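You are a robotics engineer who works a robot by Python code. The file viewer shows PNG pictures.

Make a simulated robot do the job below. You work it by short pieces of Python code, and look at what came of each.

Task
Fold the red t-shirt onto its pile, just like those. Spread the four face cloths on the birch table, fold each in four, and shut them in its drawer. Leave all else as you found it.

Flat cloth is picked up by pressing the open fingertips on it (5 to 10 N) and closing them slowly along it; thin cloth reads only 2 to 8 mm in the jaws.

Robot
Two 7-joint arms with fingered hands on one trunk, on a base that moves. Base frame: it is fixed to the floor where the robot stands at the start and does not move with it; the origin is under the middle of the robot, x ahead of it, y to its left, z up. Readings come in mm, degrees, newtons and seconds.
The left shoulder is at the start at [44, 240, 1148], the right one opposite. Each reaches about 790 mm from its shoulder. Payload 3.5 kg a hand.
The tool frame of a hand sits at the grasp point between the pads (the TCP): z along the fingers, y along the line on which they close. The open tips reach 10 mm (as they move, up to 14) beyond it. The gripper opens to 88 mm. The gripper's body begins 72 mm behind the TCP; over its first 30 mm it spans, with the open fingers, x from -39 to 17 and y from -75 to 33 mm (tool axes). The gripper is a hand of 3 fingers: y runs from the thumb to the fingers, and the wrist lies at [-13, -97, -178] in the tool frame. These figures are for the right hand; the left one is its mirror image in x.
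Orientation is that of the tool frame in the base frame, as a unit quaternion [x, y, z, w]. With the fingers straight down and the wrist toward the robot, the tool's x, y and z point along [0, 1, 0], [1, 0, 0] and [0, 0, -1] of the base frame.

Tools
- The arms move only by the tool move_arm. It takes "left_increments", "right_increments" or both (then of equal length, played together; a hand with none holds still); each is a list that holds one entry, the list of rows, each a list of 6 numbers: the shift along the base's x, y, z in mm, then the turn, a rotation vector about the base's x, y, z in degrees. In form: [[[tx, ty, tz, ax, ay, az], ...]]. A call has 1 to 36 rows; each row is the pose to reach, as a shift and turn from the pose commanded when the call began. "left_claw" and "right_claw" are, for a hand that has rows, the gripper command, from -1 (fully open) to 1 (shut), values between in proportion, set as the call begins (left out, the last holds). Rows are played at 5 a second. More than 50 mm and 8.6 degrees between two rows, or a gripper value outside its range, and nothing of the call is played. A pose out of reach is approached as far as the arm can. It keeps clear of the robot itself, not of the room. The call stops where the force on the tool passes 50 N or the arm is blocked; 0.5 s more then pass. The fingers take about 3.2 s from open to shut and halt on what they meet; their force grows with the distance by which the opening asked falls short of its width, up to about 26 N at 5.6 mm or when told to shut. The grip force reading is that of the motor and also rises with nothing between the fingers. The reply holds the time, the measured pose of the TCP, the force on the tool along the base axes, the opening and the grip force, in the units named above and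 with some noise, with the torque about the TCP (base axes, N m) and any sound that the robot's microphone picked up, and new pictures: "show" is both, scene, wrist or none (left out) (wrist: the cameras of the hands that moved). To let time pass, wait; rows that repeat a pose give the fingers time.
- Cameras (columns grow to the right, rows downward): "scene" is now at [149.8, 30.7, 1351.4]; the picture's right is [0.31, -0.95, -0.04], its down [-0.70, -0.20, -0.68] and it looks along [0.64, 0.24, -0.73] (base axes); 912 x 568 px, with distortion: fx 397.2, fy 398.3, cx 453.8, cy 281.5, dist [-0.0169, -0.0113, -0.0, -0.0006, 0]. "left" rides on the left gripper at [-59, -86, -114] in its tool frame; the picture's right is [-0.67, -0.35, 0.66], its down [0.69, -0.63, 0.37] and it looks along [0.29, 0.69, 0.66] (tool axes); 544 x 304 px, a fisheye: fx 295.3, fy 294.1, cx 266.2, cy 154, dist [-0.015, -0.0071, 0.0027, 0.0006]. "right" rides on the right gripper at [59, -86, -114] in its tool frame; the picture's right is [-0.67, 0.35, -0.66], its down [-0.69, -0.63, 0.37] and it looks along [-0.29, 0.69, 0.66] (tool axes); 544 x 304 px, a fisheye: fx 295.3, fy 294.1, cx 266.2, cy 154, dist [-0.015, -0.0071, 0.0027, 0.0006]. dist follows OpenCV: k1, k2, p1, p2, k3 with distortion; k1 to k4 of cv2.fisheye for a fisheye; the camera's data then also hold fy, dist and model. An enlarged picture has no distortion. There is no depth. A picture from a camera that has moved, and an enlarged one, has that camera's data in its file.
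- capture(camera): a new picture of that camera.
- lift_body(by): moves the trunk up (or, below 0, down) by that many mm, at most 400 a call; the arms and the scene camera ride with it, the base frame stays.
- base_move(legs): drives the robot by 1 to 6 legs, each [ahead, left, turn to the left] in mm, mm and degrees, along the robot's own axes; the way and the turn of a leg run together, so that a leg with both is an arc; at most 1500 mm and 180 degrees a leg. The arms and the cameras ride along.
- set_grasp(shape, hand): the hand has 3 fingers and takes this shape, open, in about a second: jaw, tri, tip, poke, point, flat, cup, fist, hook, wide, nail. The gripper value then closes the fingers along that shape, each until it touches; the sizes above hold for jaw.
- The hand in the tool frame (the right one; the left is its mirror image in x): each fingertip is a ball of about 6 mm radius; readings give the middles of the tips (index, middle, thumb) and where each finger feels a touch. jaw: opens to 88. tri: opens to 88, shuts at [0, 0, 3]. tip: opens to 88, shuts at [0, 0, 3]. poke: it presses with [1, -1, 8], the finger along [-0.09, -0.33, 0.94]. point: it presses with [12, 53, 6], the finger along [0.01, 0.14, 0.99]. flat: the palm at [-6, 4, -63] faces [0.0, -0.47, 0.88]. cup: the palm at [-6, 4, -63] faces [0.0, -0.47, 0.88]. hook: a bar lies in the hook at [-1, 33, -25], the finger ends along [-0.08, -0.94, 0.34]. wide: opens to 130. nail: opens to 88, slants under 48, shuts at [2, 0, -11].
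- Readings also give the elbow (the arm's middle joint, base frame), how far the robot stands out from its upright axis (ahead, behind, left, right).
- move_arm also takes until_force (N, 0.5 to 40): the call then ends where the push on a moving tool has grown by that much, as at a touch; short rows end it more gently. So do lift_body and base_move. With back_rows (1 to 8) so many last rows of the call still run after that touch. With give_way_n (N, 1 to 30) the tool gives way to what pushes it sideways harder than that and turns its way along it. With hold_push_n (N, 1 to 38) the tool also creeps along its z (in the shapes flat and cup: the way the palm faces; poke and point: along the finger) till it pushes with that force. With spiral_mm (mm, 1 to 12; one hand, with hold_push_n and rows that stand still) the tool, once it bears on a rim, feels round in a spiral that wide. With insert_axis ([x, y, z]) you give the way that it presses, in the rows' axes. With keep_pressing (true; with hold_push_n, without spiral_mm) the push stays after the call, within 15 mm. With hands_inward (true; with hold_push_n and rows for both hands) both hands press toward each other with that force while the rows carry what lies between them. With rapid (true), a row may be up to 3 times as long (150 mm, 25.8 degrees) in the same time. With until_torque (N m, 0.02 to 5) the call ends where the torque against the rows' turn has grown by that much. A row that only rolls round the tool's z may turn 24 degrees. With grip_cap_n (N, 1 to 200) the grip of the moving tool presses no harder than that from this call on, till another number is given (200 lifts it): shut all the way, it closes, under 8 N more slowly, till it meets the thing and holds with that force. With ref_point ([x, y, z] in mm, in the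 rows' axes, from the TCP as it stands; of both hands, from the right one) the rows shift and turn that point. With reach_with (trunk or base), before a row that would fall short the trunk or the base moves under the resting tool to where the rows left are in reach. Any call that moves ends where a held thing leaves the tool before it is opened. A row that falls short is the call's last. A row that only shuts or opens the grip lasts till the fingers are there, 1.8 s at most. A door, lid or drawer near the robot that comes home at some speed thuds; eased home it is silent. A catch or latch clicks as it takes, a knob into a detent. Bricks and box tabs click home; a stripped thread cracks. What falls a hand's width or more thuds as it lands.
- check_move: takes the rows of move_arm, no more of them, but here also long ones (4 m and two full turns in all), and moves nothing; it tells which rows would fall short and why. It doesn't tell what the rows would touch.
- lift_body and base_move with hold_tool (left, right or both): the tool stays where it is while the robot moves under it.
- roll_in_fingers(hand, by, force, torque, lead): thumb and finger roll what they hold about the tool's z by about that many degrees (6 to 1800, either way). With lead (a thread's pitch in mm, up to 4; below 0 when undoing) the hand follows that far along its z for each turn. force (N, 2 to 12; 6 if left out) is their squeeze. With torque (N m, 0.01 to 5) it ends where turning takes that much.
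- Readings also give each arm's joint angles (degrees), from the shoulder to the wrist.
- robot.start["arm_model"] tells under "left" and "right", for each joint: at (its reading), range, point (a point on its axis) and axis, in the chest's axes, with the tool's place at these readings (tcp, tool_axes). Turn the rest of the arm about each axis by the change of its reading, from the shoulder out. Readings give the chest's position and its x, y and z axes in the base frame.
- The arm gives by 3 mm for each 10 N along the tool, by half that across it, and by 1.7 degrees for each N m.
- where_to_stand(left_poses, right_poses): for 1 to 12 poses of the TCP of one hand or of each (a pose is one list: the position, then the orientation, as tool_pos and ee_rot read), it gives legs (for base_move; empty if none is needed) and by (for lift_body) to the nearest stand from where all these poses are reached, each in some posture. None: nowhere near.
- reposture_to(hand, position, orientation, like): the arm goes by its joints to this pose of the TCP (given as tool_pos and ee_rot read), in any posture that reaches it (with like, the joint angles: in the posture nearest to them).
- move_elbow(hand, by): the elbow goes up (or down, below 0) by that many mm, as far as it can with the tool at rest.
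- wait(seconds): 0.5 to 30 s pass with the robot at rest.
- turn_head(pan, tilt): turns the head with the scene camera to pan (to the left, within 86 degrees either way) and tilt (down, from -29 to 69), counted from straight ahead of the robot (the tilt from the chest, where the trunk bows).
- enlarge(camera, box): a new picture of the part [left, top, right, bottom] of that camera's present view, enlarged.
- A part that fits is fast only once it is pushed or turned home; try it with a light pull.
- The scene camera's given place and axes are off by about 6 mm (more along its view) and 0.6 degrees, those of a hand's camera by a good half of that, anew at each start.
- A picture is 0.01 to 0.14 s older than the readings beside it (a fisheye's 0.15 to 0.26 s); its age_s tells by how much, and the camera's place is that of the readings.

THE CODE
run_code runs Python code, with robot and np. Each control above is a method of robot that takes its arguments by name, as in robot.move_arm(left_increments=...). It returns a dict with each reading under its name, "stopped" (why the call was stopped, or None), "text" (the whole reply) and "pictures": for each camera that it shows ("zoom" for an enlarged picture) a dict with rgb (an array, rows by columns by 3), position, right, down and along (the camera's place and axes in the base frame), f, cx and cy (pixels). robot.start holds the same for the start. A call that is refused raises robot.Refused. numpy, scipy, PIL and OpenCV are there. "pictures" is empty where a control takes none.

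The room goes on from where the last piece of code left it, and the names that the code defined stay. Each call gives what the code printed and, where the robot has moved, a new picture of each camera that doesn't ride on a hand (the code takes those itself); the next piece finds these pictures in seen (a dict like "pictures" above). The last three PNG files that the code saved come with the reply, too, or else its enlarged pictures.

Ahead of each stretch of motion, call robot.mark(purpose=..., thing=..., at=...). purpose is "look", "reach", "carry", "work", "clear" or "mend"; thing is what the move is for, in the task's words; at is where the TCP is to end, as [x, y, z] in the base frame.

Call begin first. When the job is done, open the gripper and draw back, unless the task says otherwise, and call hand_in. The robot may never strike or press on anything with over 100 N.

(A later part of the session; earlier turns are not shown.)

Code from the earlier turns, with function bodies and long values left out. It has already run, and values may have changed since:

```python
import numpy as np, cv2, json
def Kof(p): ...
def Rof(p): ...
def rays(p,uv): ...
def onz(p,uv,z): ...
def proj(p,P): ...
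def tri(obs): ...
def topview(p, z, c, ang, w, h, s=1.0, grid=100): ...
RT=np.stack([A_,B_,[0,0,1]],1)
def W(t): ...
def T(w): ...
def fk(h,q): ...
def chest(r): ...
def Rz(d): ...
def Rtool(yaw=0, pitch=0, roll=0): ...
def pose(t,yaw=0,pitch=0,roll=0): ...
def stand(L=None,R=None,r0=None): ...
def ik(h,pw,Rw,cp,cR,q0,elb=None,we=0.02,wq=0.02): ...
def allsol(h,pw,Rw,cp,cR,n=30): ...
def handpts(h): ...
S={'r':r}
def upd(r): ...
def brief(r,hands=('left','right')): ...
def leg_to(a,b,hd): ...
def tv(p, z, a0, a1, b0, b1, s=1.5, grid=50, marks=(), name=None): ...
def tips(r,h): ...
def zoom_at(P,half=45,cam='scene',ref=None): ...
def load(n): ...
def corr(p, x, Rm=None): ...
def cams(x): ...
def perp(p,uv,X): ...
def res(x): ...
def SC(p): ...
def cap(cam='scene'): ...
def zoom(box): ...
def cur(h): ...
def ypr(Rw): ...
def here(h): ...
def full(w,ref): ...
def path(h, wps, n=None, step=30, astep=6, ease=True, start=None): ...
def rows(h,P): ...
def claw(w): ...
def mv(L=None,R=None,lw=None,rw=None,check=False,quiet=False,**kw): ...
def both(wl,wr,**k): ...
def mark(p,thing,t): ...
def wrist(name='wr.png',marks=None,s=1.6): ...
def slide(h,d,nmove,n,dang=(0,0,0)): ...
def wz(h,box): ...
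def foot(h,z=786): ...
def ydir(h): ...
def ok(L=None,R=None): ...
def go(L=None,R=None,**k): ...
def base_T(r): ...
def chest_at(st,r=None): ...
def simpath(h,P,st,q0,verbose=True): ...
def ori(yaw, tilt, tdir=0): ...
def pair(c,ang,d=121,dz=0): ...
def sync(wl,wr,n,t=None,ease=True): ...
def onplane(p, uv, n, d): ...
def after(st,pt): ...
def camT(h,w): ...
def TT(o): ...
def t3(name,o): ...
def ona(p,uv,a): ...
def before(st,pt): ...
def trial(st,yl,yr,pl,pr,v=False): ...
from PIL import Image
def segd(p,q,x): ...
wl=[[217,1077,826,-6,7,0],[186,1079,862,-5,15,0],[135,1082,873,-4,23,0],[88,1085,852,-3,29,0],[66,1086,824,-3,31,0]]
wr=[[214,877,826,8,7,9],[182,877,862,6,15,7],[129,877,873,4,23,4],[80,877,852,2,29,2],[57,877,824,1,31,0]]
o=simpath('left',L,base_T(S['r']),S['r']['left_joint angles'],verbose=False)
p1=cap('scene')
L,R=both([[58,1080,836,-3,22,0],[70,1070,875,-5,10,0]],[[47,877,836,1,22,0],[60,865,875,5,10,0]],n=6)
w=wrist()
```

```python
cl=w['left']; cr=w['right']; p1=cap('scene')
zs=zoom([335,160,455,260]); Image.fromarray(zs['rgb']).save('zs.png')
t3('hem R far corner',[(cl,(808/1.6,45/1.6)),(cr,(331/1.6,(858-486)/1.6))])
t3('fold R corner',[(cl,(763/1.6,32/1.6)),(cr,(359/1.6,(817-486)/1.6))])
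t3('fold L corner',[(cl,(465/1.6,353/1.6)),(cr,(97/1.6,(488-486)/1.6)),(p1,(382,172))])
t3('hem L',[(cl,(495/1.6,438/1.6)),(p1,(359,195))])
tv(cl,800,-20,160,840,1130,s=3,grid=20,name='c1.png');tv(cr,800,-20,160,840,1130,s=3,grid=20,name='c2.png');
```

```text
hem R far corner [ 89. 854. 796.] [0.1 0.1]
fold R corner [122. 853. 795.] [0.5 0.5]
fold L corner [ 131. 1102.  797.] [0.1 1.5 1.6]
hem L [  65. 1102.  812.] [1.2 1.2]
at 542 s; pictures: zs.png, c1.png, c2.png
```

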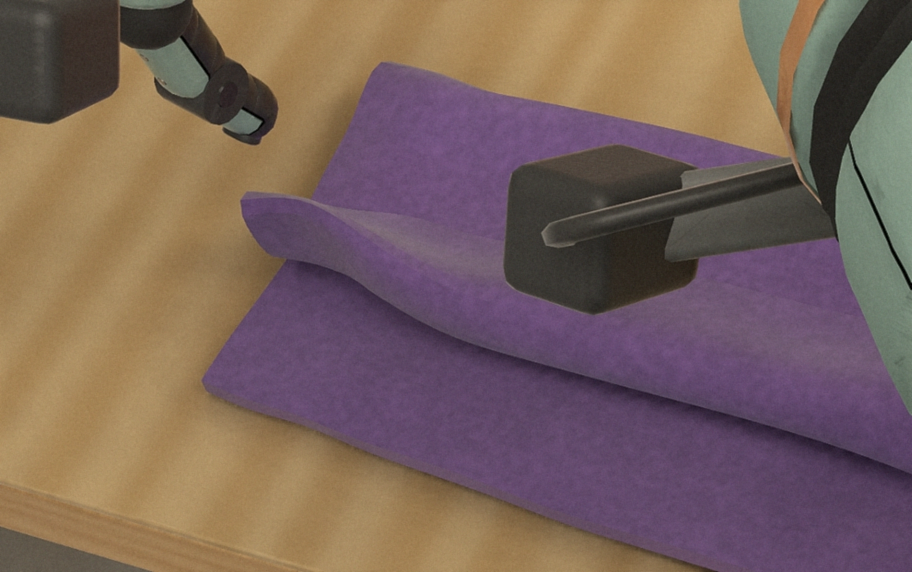

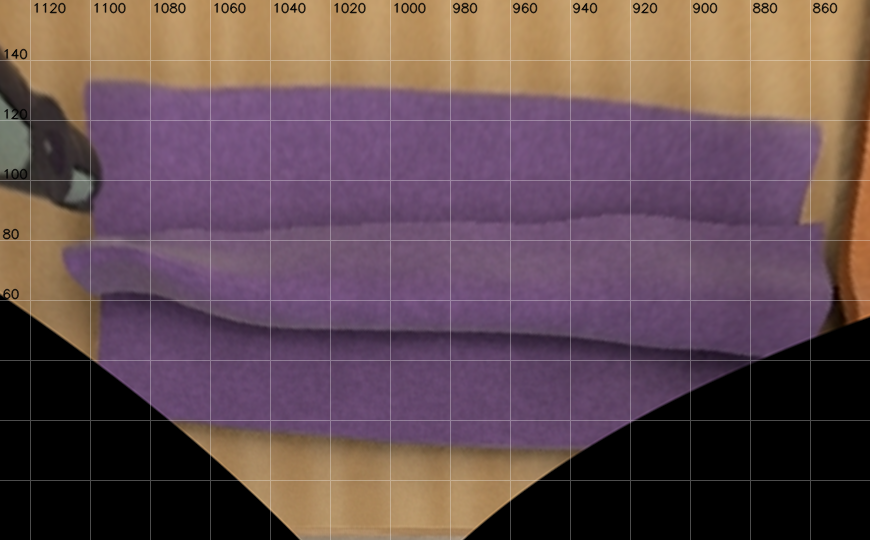

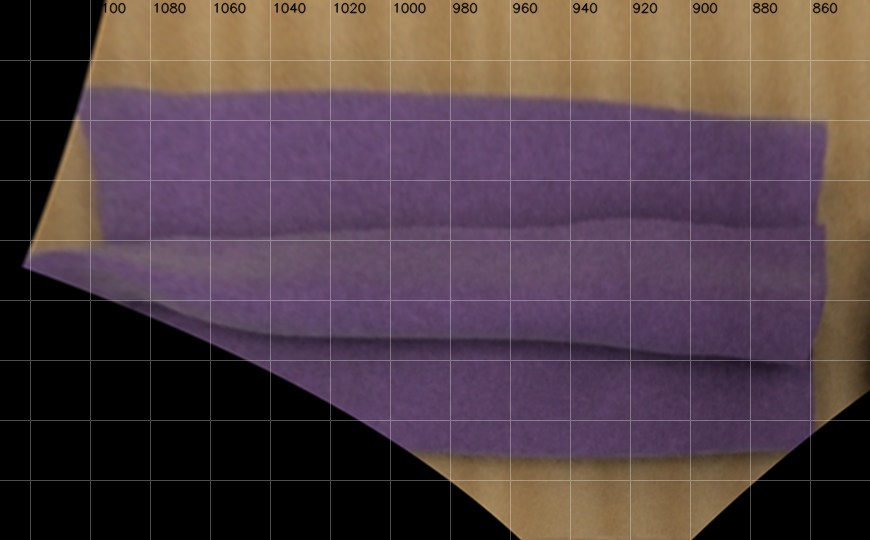

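```python
mark('mend','purple face cloth',[-20,890,808])
L,R=both([[66,1068,835,-12,-10,0],[63,1068,805.5,-12,-10,0]],[[67,890,835,12,-10,0],[65,890,805,12,-10,0]],n=6)
go(L,R,lw=60,rw=60)
print(T(tips(S['r'],'left')).round(1),T(tips(S['r'],'right')).round(1))
L,R=both([[35,1068,806,-12,-10,0],[5,1068,809,-12,-10,0]],[[35,890,806,12,-10,0],[2,890,809,12,-10,0]],n=8)
go(L,R)
w=wrist()
```

```text
t 543.6 stopped None
left T [  63.1 1068.2  805.1] F [-0.   0.2  0.3] w 59.8 gf 0.0 q [ 73.  80. -60. 107.  94. -70.  52.] elb [-240. 1250. 1037.]
right T [ 64.4 890.1 805. ] F [2.  1.1 1. ] w 61.0 gf 0.0 q [  93.   15.  -64.   79.   82. -107.  105.] elb [-57. 583. 975.]
base [-482.  741.    0.] 4.4 chest [-420.  745. 1039.] out [630.0, 260.0, 560.0, 300.0]
  > ["left joints allow a turn about the tool's z of: [100.0, -90.0]", "right joints allow a turn about the tool's z of: [50.0, -110.0]"]
[[  96.3 1055.7  795.4]
 [  99.2 1069.4  795.4]
 [  26.7 1075.9  807.8]] [[ 97.1 901.6 795.9]
 [100.1 888.5 794.8]
 [ 28.4 882.7 809.4]]
t 545.6 stopped None
left T [   5.7 1068.   809.3] F [-0.5 -0.4 -0.2] w 59.8 gf 0.0 q [ 69.  90. -59. 120.  90. -66.  58.] elb [-281. 1268. 1059.]
right T [  2.5 889.7 809.4] F [ 0.7  0.8 -2.7] w 61.2 gf 0.1 q [  94.   16.  -67.   92.   88. -115.  121.] elb [-55. 576. 977.]
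base [-482.  741.    0.] 4.4 chest [-420.  745. 1039.] out [570.0, 260.0, 580.0, 300.0]
  > ["left joints allow a turn about the tool's z of: [100.0, -80.0]", "right joints allow a turn about the tool's z of: [50.0, -140.0]"]
at 546 s; pictures: scene, wr.png
```

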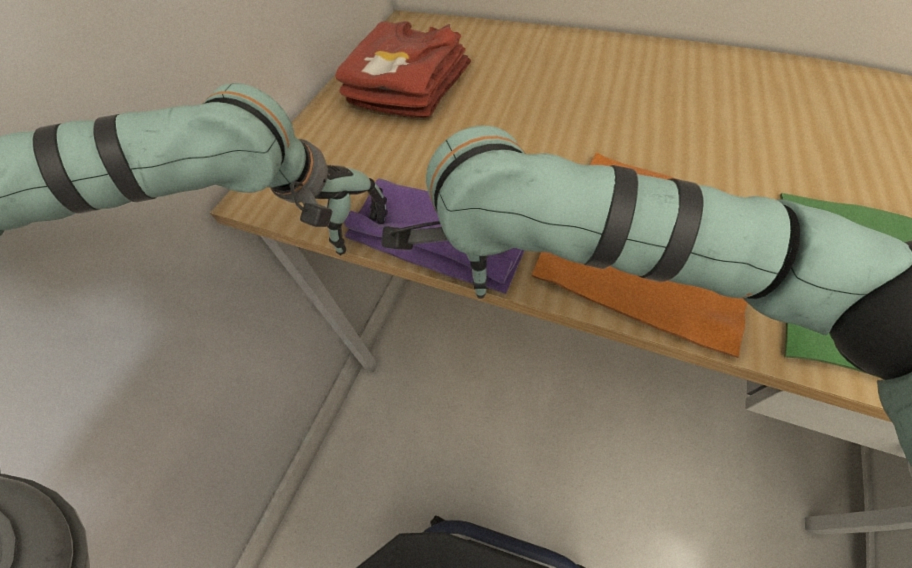

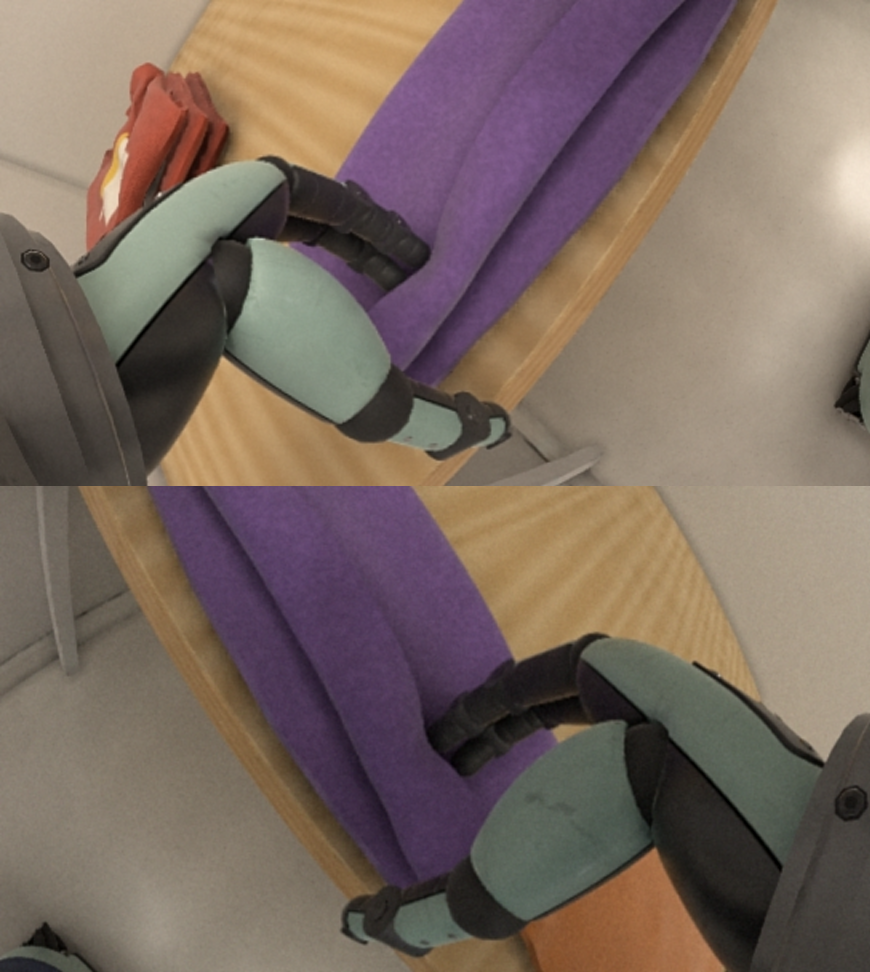

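```python
zl=wz('left',[190,90,340,240]); zr=wz('right',[200,90,350,240])
Image.fromarray(np.hstack([zl['rgb'],zr['rgb']])).save('zl.png')
cl=w['left']; cr=w['right']
Image.fromarray(np.vstack([tv(cl,797,-40,140,840,1130,s=3,grid=20),tv(cr,797,-40,140,840,1130,s=3,grid=20)])).save('c1.png')
```

```text
at 546 s; pictures: zl.png, c1.png
```

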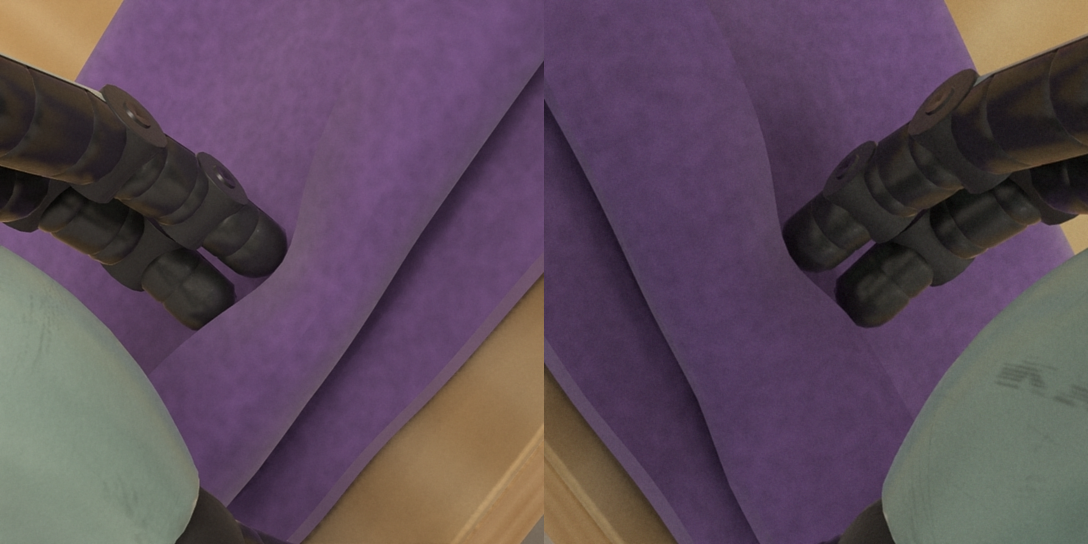

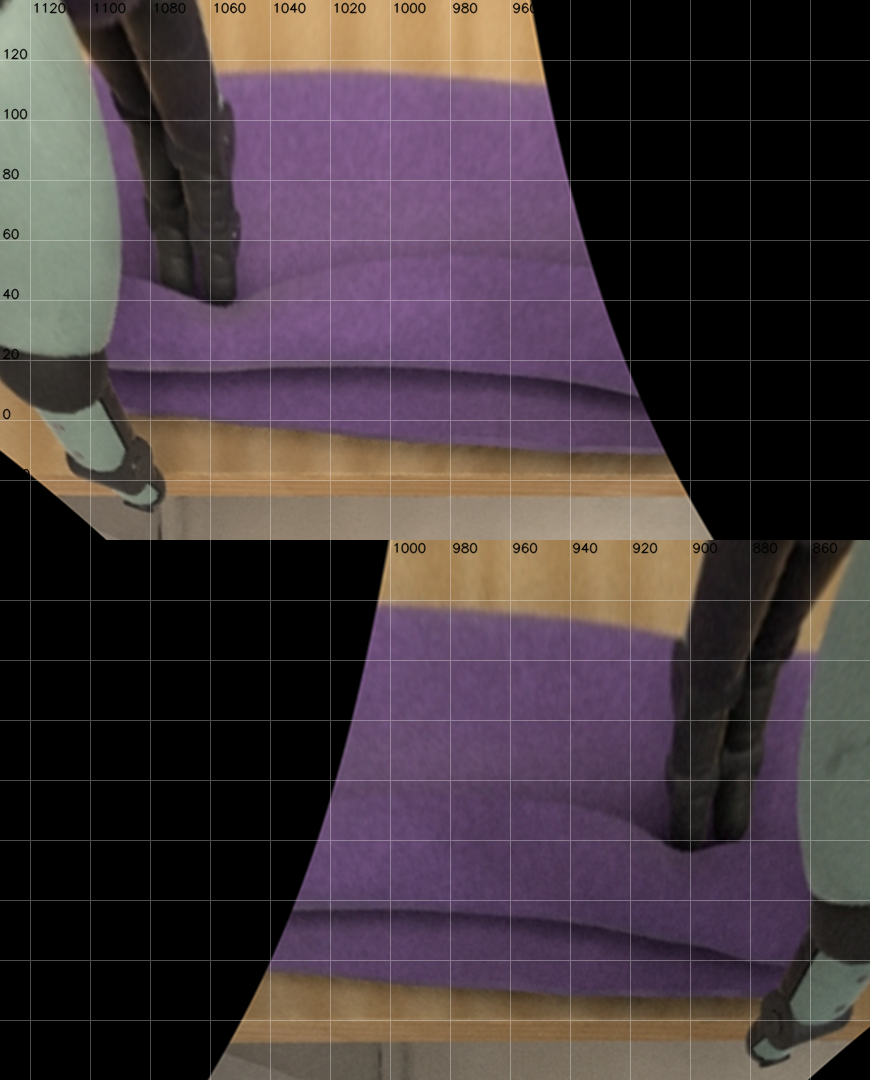

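```python
wl=[[-1,1068,818,-12,-10,0],[-13,1068,822,-12,-10,0],[-27,1068,818,-12,-10,0]]
wr=[[-5,890,818,12,-10,0],[-19,890,822,12,-10,0],[-34,890,818,12,-10,0]]
L,R=sync(wl,wr,n=7,ease=False)
go(L,R)
w=wrist()
```

```text
t 547.3 stopped None
left T [ -27.7 1068.2  818.6] F [-0.8  0.7  0.8] w 59.8 gf 0.1 q [ 68.  96. -58. 128.  91. -65.  59.] elb [-305. 1273. 1078.]
right T [-34.  890.1 817.9] F [ 2.2  0.3 -3.4] w 61.2 gf 0.1 q [  96.   16.  -69.   98.   93. -119.  130.] elb [-54. 580. 989.]
base [-482.  741.    0.] 4.4 chest [-421.  745. 1039.] out [540.0, 260.0, 590.0, 300.0]
  > ["left joints allow a turn about the tool's z of: [100.0, -70.0]", "right joints allow a turn about the tool's z of: [40.0, -160.0]"]
at 547 s; pictures: scene, wr.png
```

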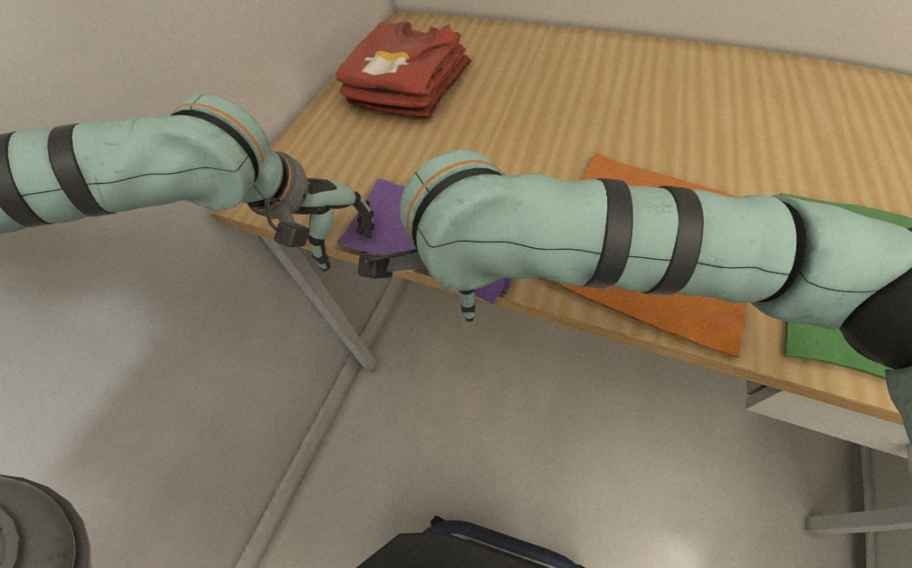

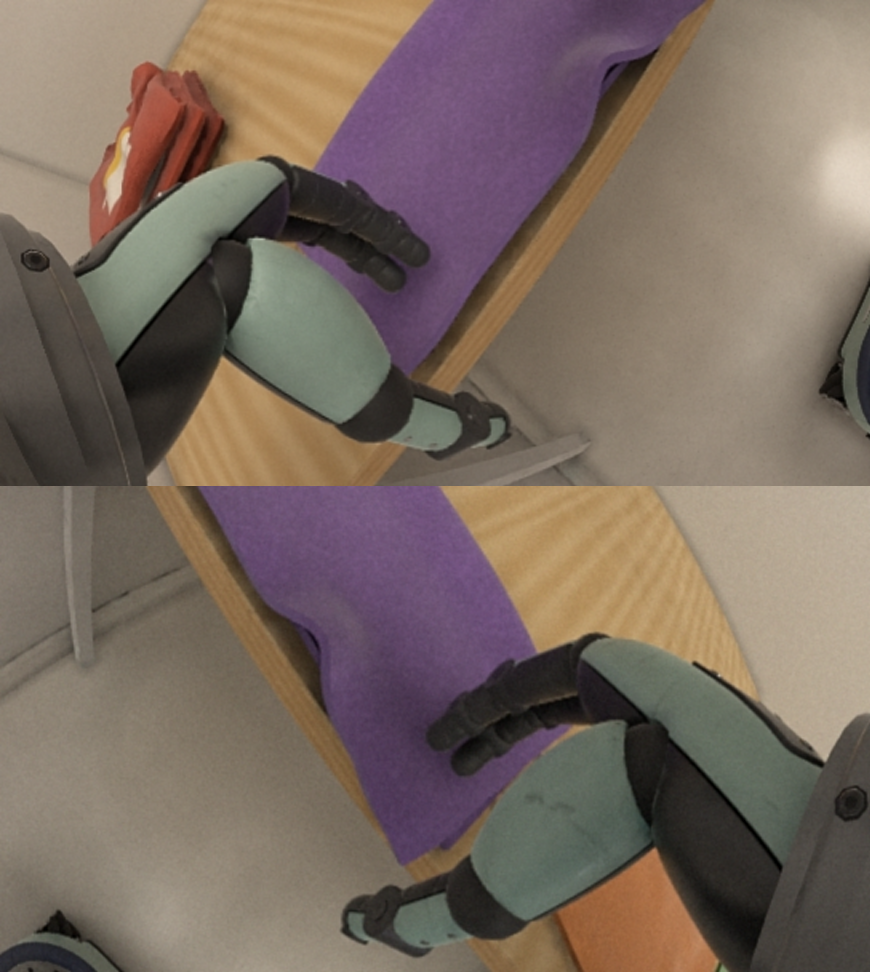

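```python
cl=w['left']; cr=w['right']
Image.fromarray(np.vstack([tv(cl,789,-50,140,830,1130,s=3,grid=20),tv(cr,789,-50,140,830,1130,s=3,grid=20)])).save('c1.png')
zs=zoom([325,170,405,270]); Image.fromarray(zs['rgb']).save('zs.png')
zr=wz('right',[170,140,330,270]); Image.fromarray(zr['rgb']).save('zr.png')
```

```text
at 547 s; pictures: c1.png, zs.png, zr.png
```

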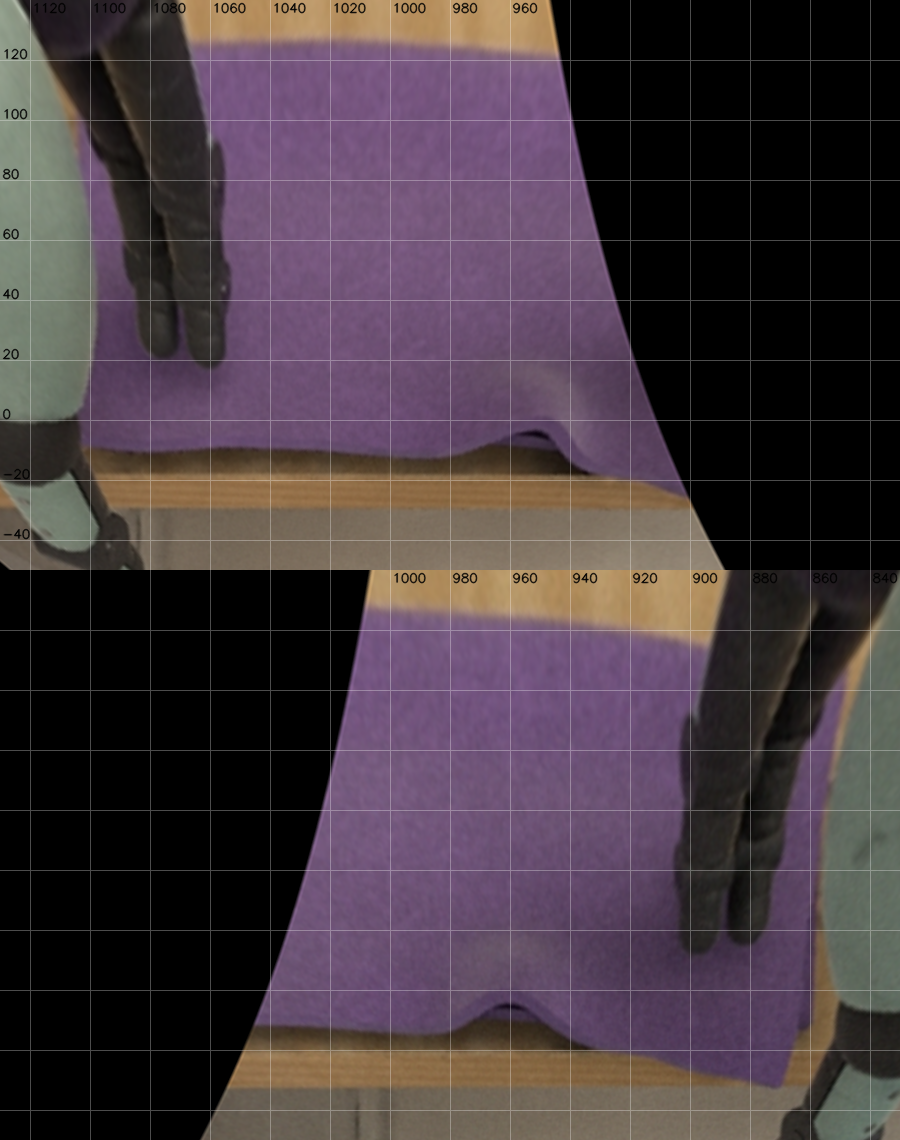

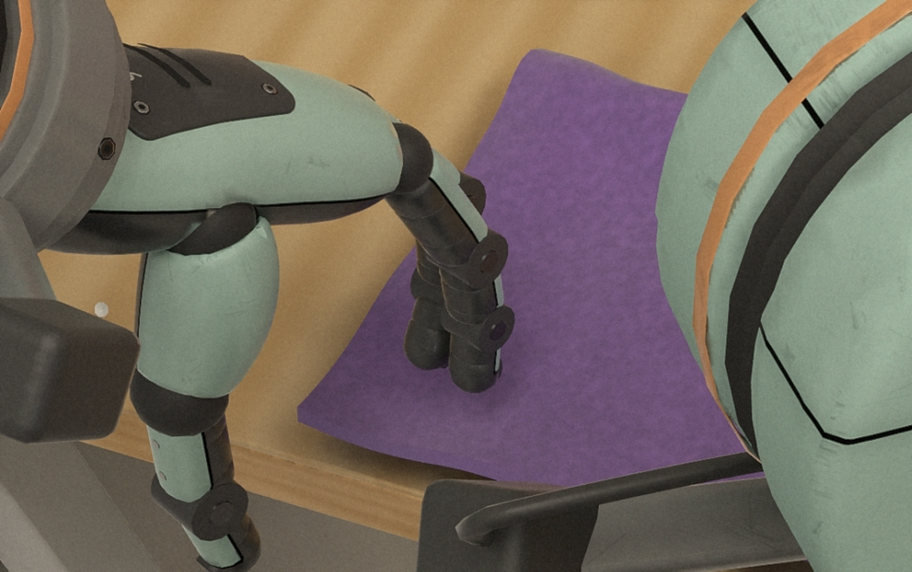

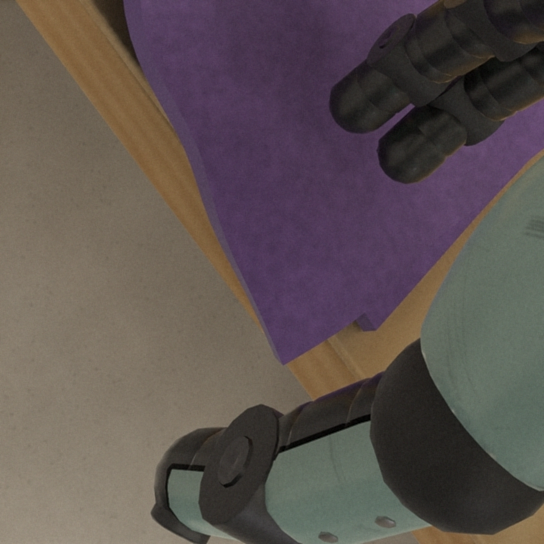

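```python
mark('mend','purple face cloth',[5,886,804])
wl=[[-22,1068,803.3,-12,-10,0],[-4,1068,803.3,-12,-10,0]]
wr=[[-30,892,803,12,-10,0],[-8,887,803,12,-10,0]]
L=np.vstack([path('left',wl[:1],n=3),np.linspace(wl[0],wl[1],6)[1:]]); R=np.vstack([path('right',wr[:1],n=3),np.linspace(wr[0],wr[1],6)[1:]])
go(L,R)
w=wrist()
cl=w['left']; cr=w['right']
Image.fromarray(np.vstack([tv(cl,789,-50,160,830,1130,s=2.5,grid=20),tv(cr,789,-50,160,830,1130,s=2.5,grid=20)])).save('c1.png')
```

```text
t 549.3 stopped None
left T [  -4.1 1067.7  803.1] F [-0.2 -1.   0.6] w 59.9 gf 0.1 q [ 69.  91. -61. 122.  89. -65.  58.] elb [-285. 1268. 1062.]
right T [ -8.3 887.2 803.2] F [ 0.5  0.8 -0.8] w 60.7 gf 0.0 q [  93.   17.  -68.   94.   88. -114.  122.] elb [-55. 572. 974.]
base [-482.  741.    0.] 4.4 chest [-421.  745. 1038.] out [560.0, 260.0, 590.0, 300.0]
  > ["left joints allow a turn about the tool's z of: [100.0, -80.0]", "right joints allow a turn about the tool's z of: [50.0, -150.0]"]
at 549 s; pictures: scene, wr.png, c1.png
```

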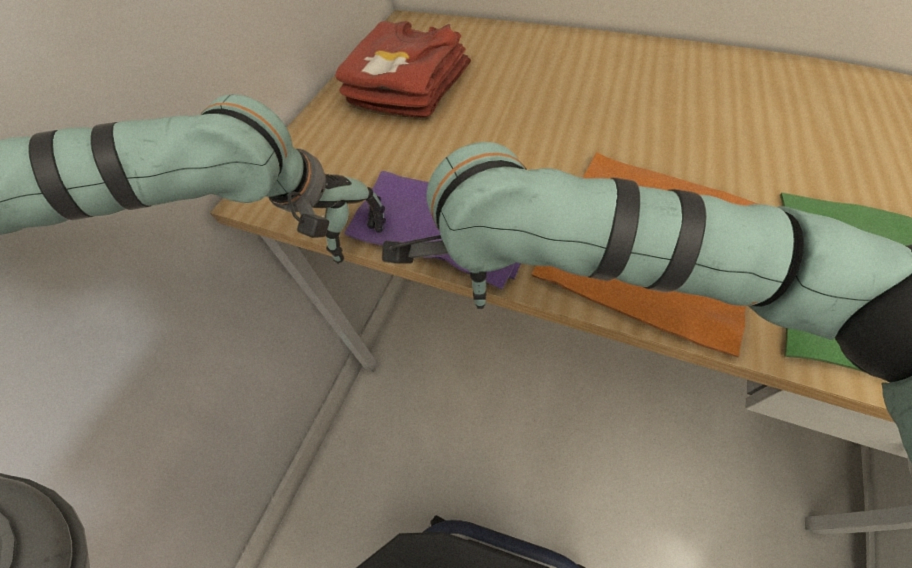

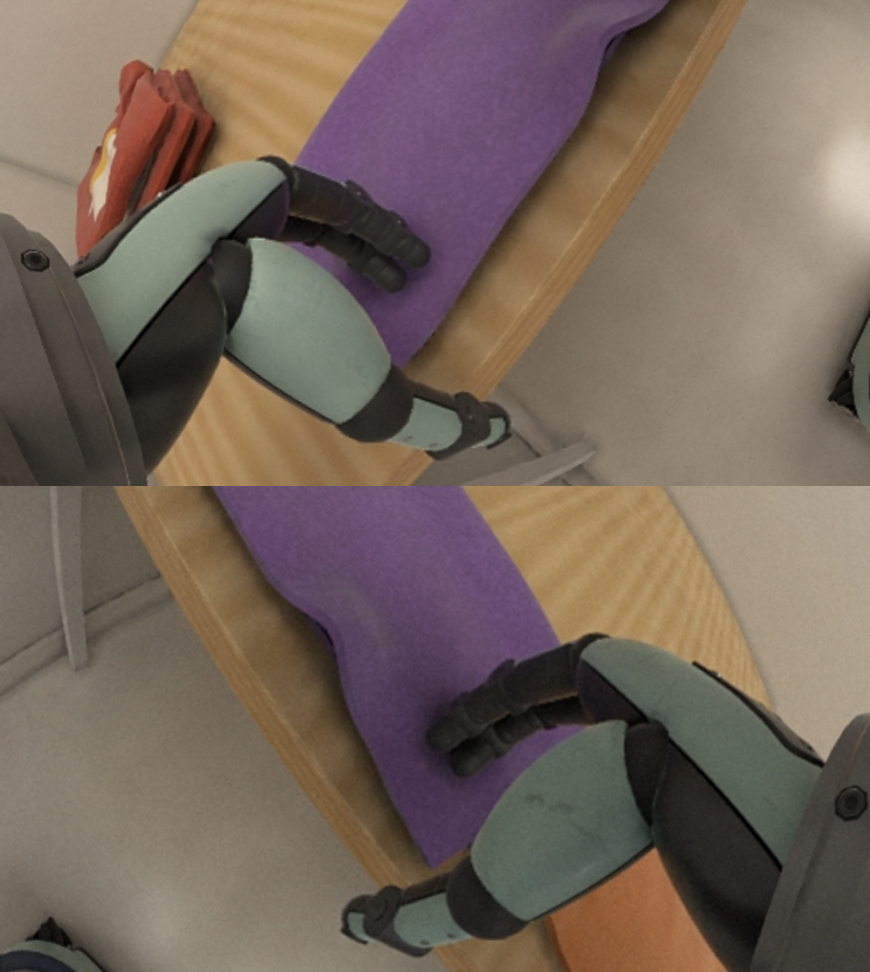

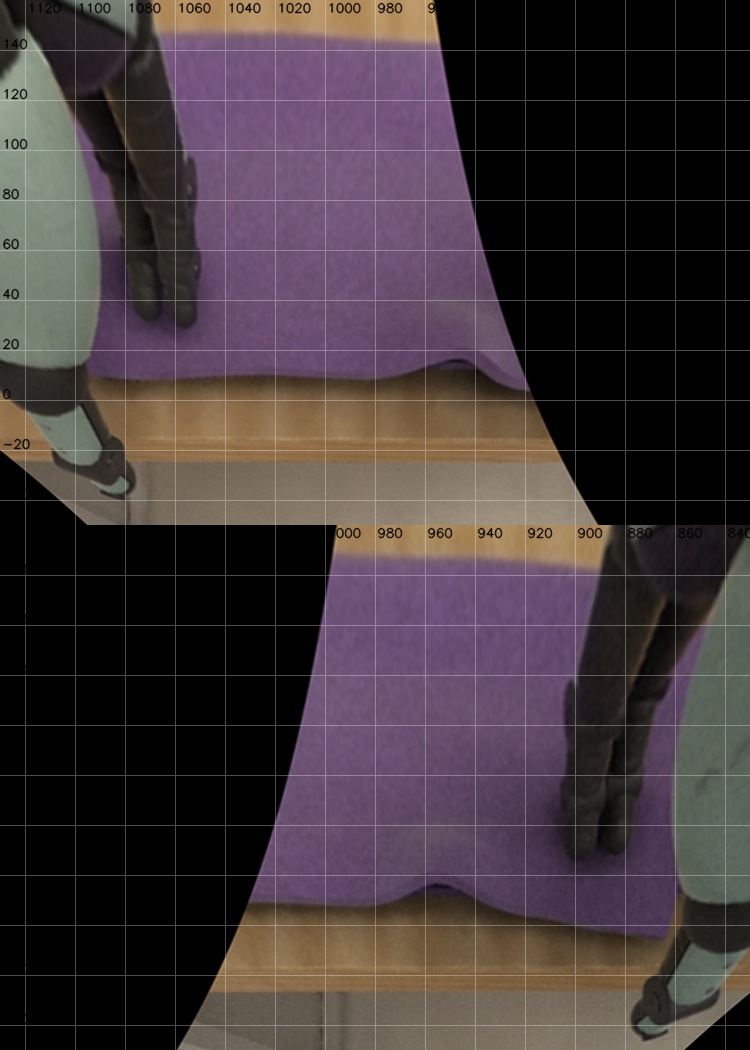

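```python
stn=base_T(S['r'])
o0=[0,4,26]
wl=[[0,1060,840,-10,-6,0],[50,900,860,0,2,20],[62,872,802,*o0],[62,880,830,0,4,14],[64,915,870,0,3,-8],[67,980,886,0,2,-34],[70,1045,866,0,1,-54],[72,1084,820,0,0,-66]]
L=path('left',wl,n=36)
o=simpath('left',L,stn,S['r']['left_joint angles'],verbose=False)
for p_,x in list(zip(L,o))[::3]+[(L[-1],o[-1])]: print(p_.round(),round(x[1],1),x[0].round(),x[3].round(),camT('left',p_).round())
Rm=Rtool(*o0); print((np.array([[-5,24,2],[9,24,3],[0,-24,1]])@Rm.T@RT).round(1))
```

```text
[  -3. 1066.  816.  -12.   -9.    0.] 0.0 [ 70.  92. -60. 123.  90. -65.  58.] [-287. 1269. 1067.] [ -81. 1022.  942.]
[   3. 1053.  844.   -9.   -5.    0.] 0.0 [ 72.  92. -59. 126.  88. -67.  66.] [-286. 1268. 1074.] [ -82. 1006.  964.]
[  18. 1003.  853.   -5.   -2.    6.] 0.0 [ 80.  81. -62. 128.  83. -86.  87.] [-231. 1245. 1056.] [-70. 941. 964.]
[ 40. 929. 859.  -1.   1.  15.] 0.0 [  94.   60.  -72.  123.   87. -112.  111.] [-142. 1170. 1051.] [-48. 843. 952.]
[ 58. 881. 829.   0.   3.  24.] 0.0 [  98.   45.  -81.  114.   86. -123.  121.] [ -99. 1099. 1037.] [-32. 780. 904.]
[ 62. 877. 821.   0.   4.  18.] 0.0 [  95.   47.  -79.  115.   80. -116.  118.] [-106. 1113. 1026.] [-30. 786. 905.]
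[ 63. 896. 855.   0.   4.   2.] 0.0 [ 89.  60. -68. 120.  78. -98. 108.] [-143. 1172. 1033.] [-30. 833. 961.]
[ 65. 925. 875.   0.   3. -13.] 0.0 [ 81.  71. -59. 121.  78. -76.  96.] [-193. 1221. 1034.] [-27. 893. 995.]
[ 66. 961. 885.   0.   2. -27.] 0.0 [ 71.  81. -52. 118.  84. -53.  81.] [-244. 1253. 1039.] [ -25.  961. 1009.]
[  68. 1000.  883.    0.    2.  -41.] 0.0 [ 60.  87. -46. 111. 105. -36.  55.] [-280. 1268. 1035.] [ -22. 1029. 1006.]
[  70. 1039.  869.    0.    1.  -52.] 0.0 [ 43.  82. -31. 101. 132. -37.  27.] [-302. 1273.  994.] [ -19. 1092.  984.]
[  71. 1069.  842.    0.    0.  -61.] 0.0 [ 34.  73. -22.  91. 146. -47.  15.] [-310. 1264.  944.] [ -16. 1140.  948.]
[  72. 1084.  820.    0.   -0.  -66.] 0.0 [ 32.  68. -19.  83. 152. -53.  11.] [-310. 1255.  918.] [ -14. 1164.  920.]
[[ 24.2  -3.6  -2.3]
 [ 23.9   9.4   2.9]
 [-23.9   0.4  -2.6]]
at 549 s; pictures: none, as the robot has not moved
```

```python
mark('reach','purple face cloth',[62,873,830])
L,R=both([[0,1062,835,-10,-6,0],[45,920,862,-2,1,16],[62,872,835,*o0]],[[-2,880,838,12,-6,0],[100,720,880,10,2,0],[170,610,880,10,3,0]],n=12)
go(L,R,lw=38,rw=34)
w=wrist(marks=foot('left',789))
p1=cap('scene')
Image.fromarray(np.vstack([tv(p1,789,-30,170,820,1130,s=2.5,grid=20),tv(w['left'],789,-30,170,820,1130,s=2.5,grid=20),tv(w['right'],789,-30,170,820,1130,s=2.5,grid=20)])).save('c1.png')
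```

```text
t 552.8 stopped None
left T [ 63.  872.4 834. ] F [-0.3  1.6 -1.1] w 38.5 gf 0.0 q [  99.   43.  -81.  112.   88. -127.  123.] elb [ -95. 1087. 1042.]
right T [170.5 609.8 879.4] F [ 0.3  1.  -1.8] w 32.2 gf 0.0 q [ 78.  59. -48. 102.  79. -92.  79.] elb [-96. 346. 997.]
base [-482.  741.    0.] 4.4 chest [-420.  743. 1039.] out [690.0, 260.0, 380.0, 490.0]
  > ["left joints allow a turn about the tool's z of: [150.0, -50.0]", "right joints allow a turn about the tool's z of: [70.0, -130.0]"]
at 553 s; pictures: scene, wr.png, c1.png
```

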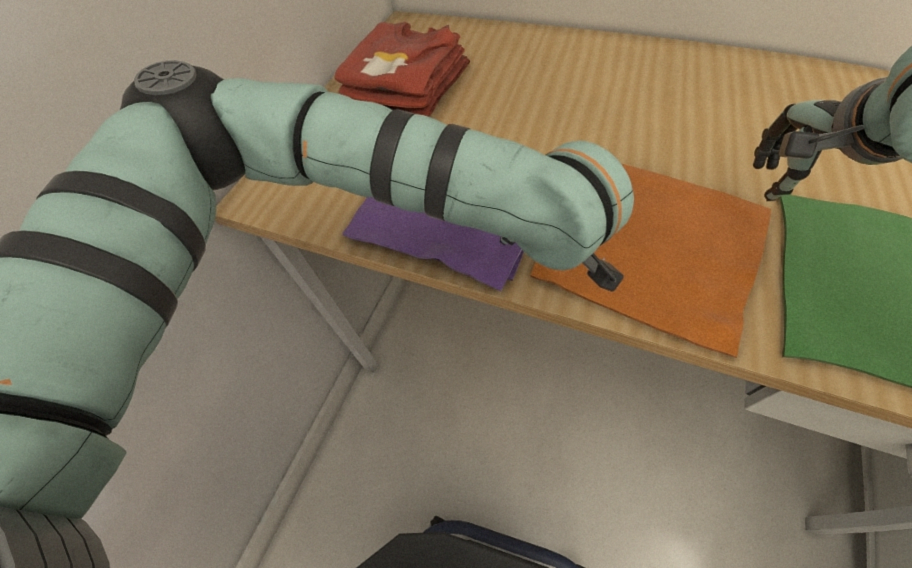

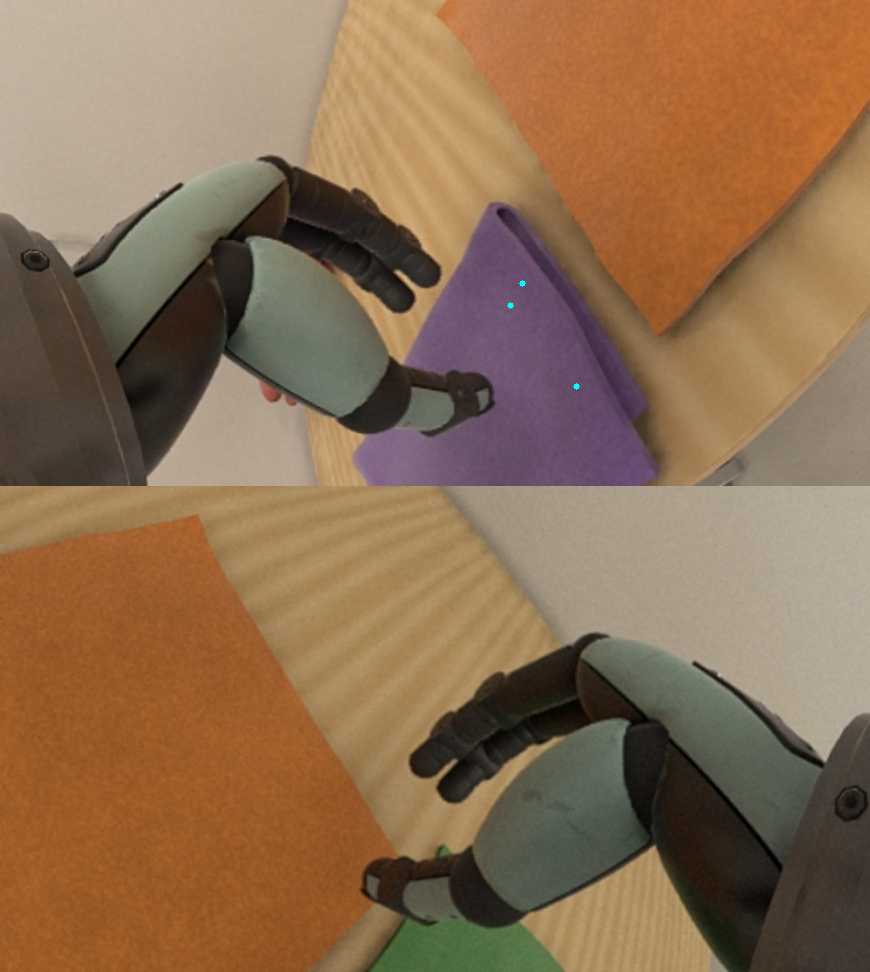

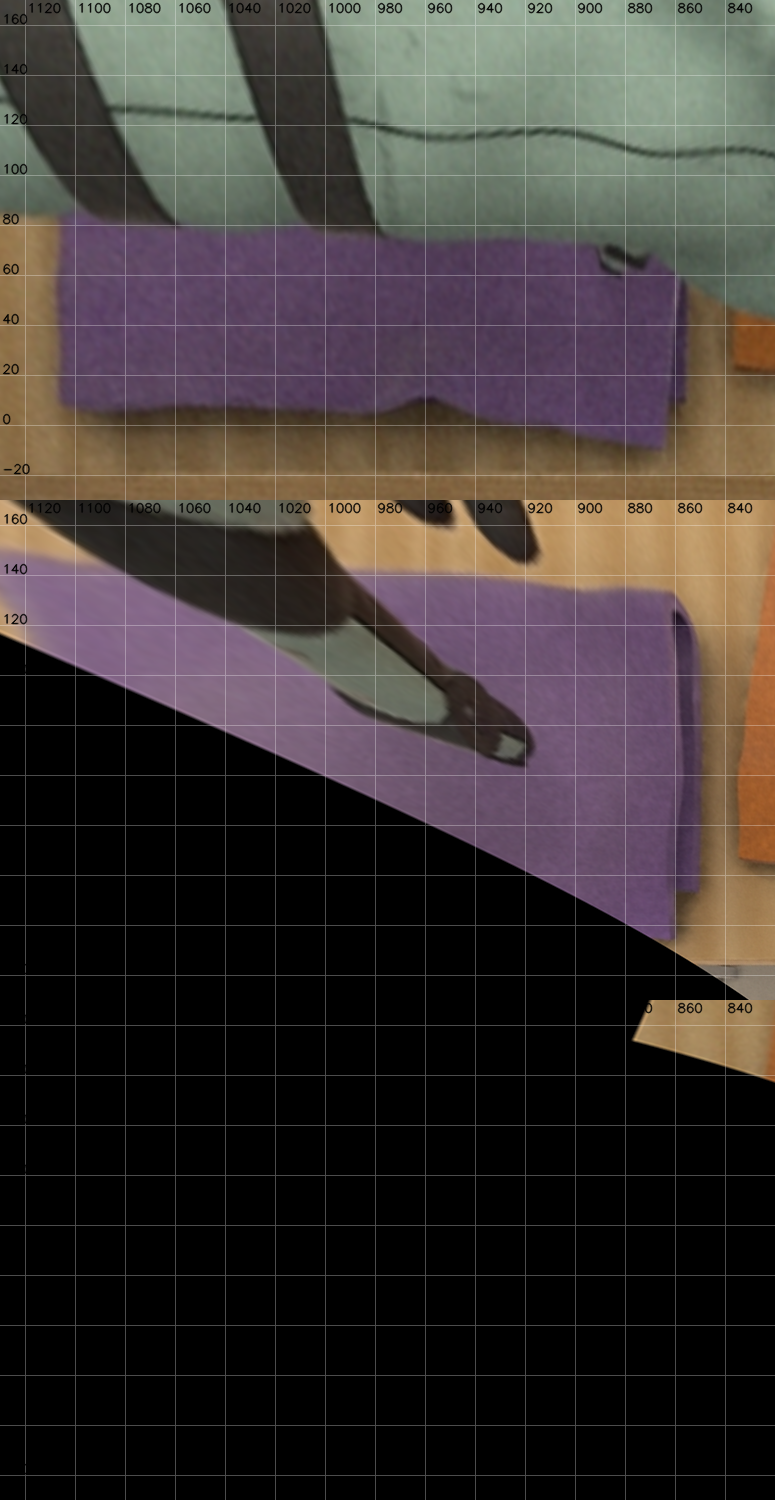

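```python
go(path('left',[[66,873,803,*o0]],n=4),None,lw=42)
mv(slide('left',[0,0,0],1,4),None,hold_push_n=6)
r=mv(slide('left',[0,0,0],1,9),None,lw=0,hold_push_n=6)
mark('work','purple face cloth',[72,1084,820])
go(path('left',[[66,881,830,0,4,14],[66,915,868,0,3,-8]],n=7),None)
w=wrist()
```

```text
t 554.0 stopped None
left T [ 65.3 872.9 803.4] F [-0.6  1.6 -1.1] w 41.2 gf 0.0 q [  96.   41.  -83.  110.   83. -125.  121.] elb [ -95. 1083. 1021.]
base [-482.  741.    0.] 4.4 chest [-420.  743. 1039.] out [690.0, 260.0, 370.0, 490.0]
  > ["left joints allow a turn about the tool's z of: [160.0, -50.0]"]
t 555.0 stopped None
left T [ 65.5 875.8 796.8] F [-0.3  0.   3.2] w 41.6 gf 0.0 q [  95.   41.  -83.  110.   82. -124.  121.] elb [ -97. 1086. 1016.]
base [-482.  741.    0.] 4.4 chest [-420.  743. 1039.] out [690.0, 260.0, 380.0, 490.0]
  > ["left joints allow a turn about the tool's z of: [160.0, -30.0]"]
t 559.2 stopped None
left T [ 66.3 877.6 796.8] F [-0.1  1.1  7.6] w 0.0 gf 26.2 q [  95.   41.  -83.  110.   81. -124.  120.] elb [ -98. 1088. 1015.]
base [-482.  741.    0.] 4.4 chest [-421.  743. 1039.] out [690.0, 260.0, 380.0, 490.0]
  > ["left joints allow a turn about the tool's z of: [160.0, -30.0]"]
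t 561.1 stopped None
left T [ 65.7 915.7 865. ] F [-0.5  0.1  0.5] w 0.0 gf 26.0 q [ 83.  67. -61. 122.  77. -84. 100.] elb [-178. 1208. 1031.]
base [-482.  741.    0.] 4.4 chest [-420.  744. 1039.] out [690.0, 260.0, 510.0, 490.0]
  > ["left joints allow a turn about the tool's z of: [140.0, -50.0]"]
at 561 s; pictures: scene, wr.png
```

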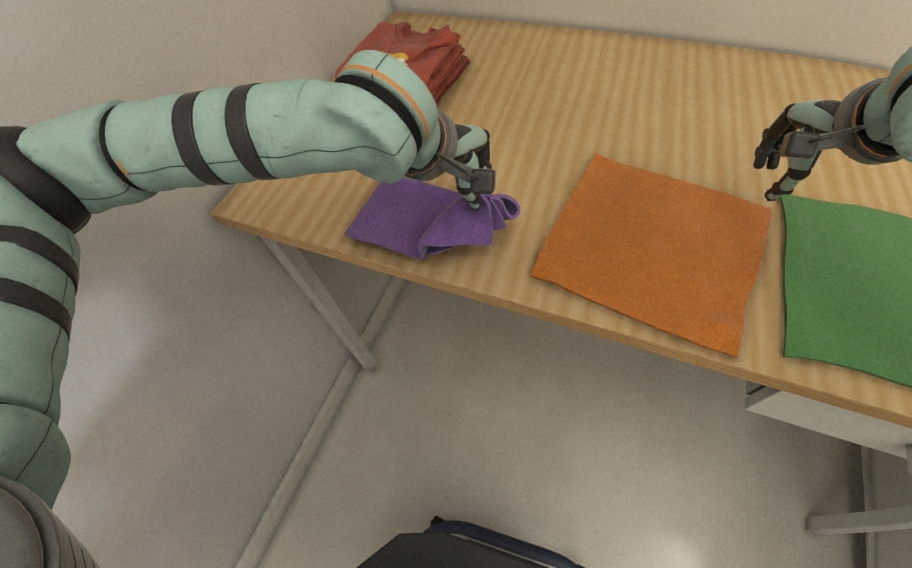

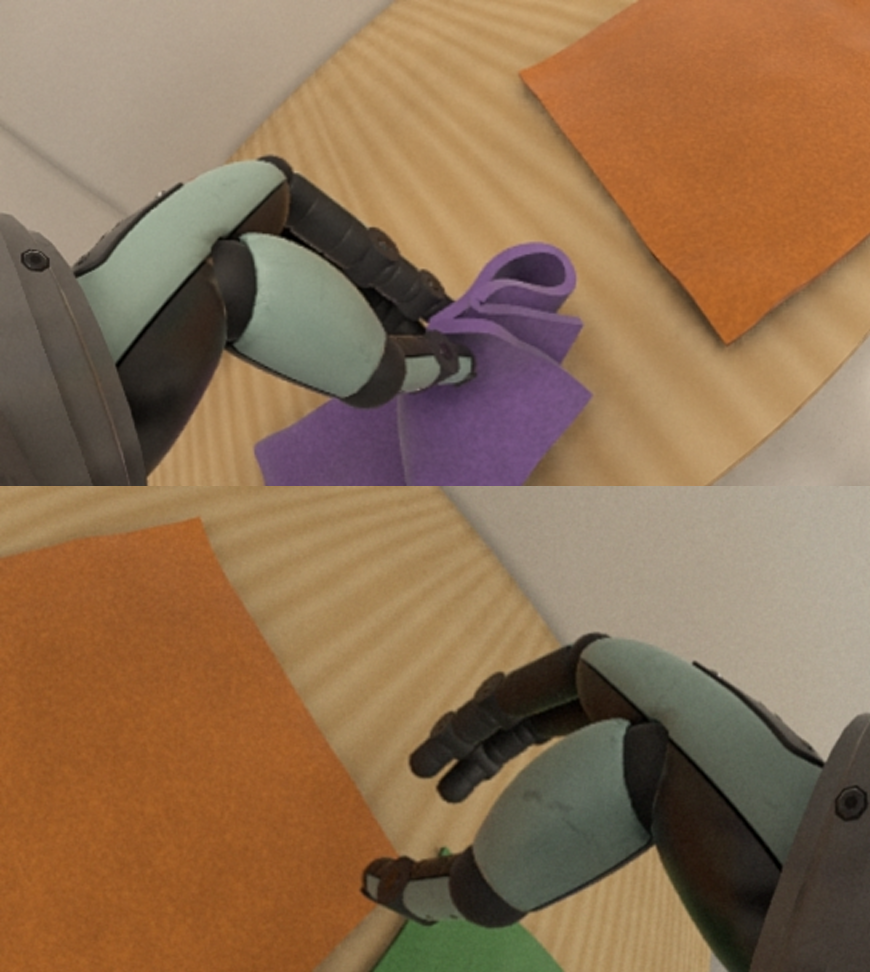

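```python
go(path('left',[[68,980,886,0,2,-34],[70,1045,866,0,1,-54],[72,1078,830,0,0,-64]],n=12),None)
w=wrist()
zs=zoom([320,150,480,280]); Image.fromarray(zs['rgb']).save('zs.png')
```

```text
t 564.8 stopped None
left T [  72.4 1077.3  830. ] F [ 0.8 -0.4  0.8] w 0.0 gf 25.8 q [ 32.  70. -18.  88. 147. -50.  14.] elb [-314. 1259.  926.]
base [-482.  741.    0.] 4.4 chest [-420.  744. 1039.] out [690.0, 260.0, 580.0, 490.0]
  > ["left joints allow a turn about the tool's z of: [70.0, -120.0]"]
at 565 s; pictures: scene, wr.png, zs.png
```

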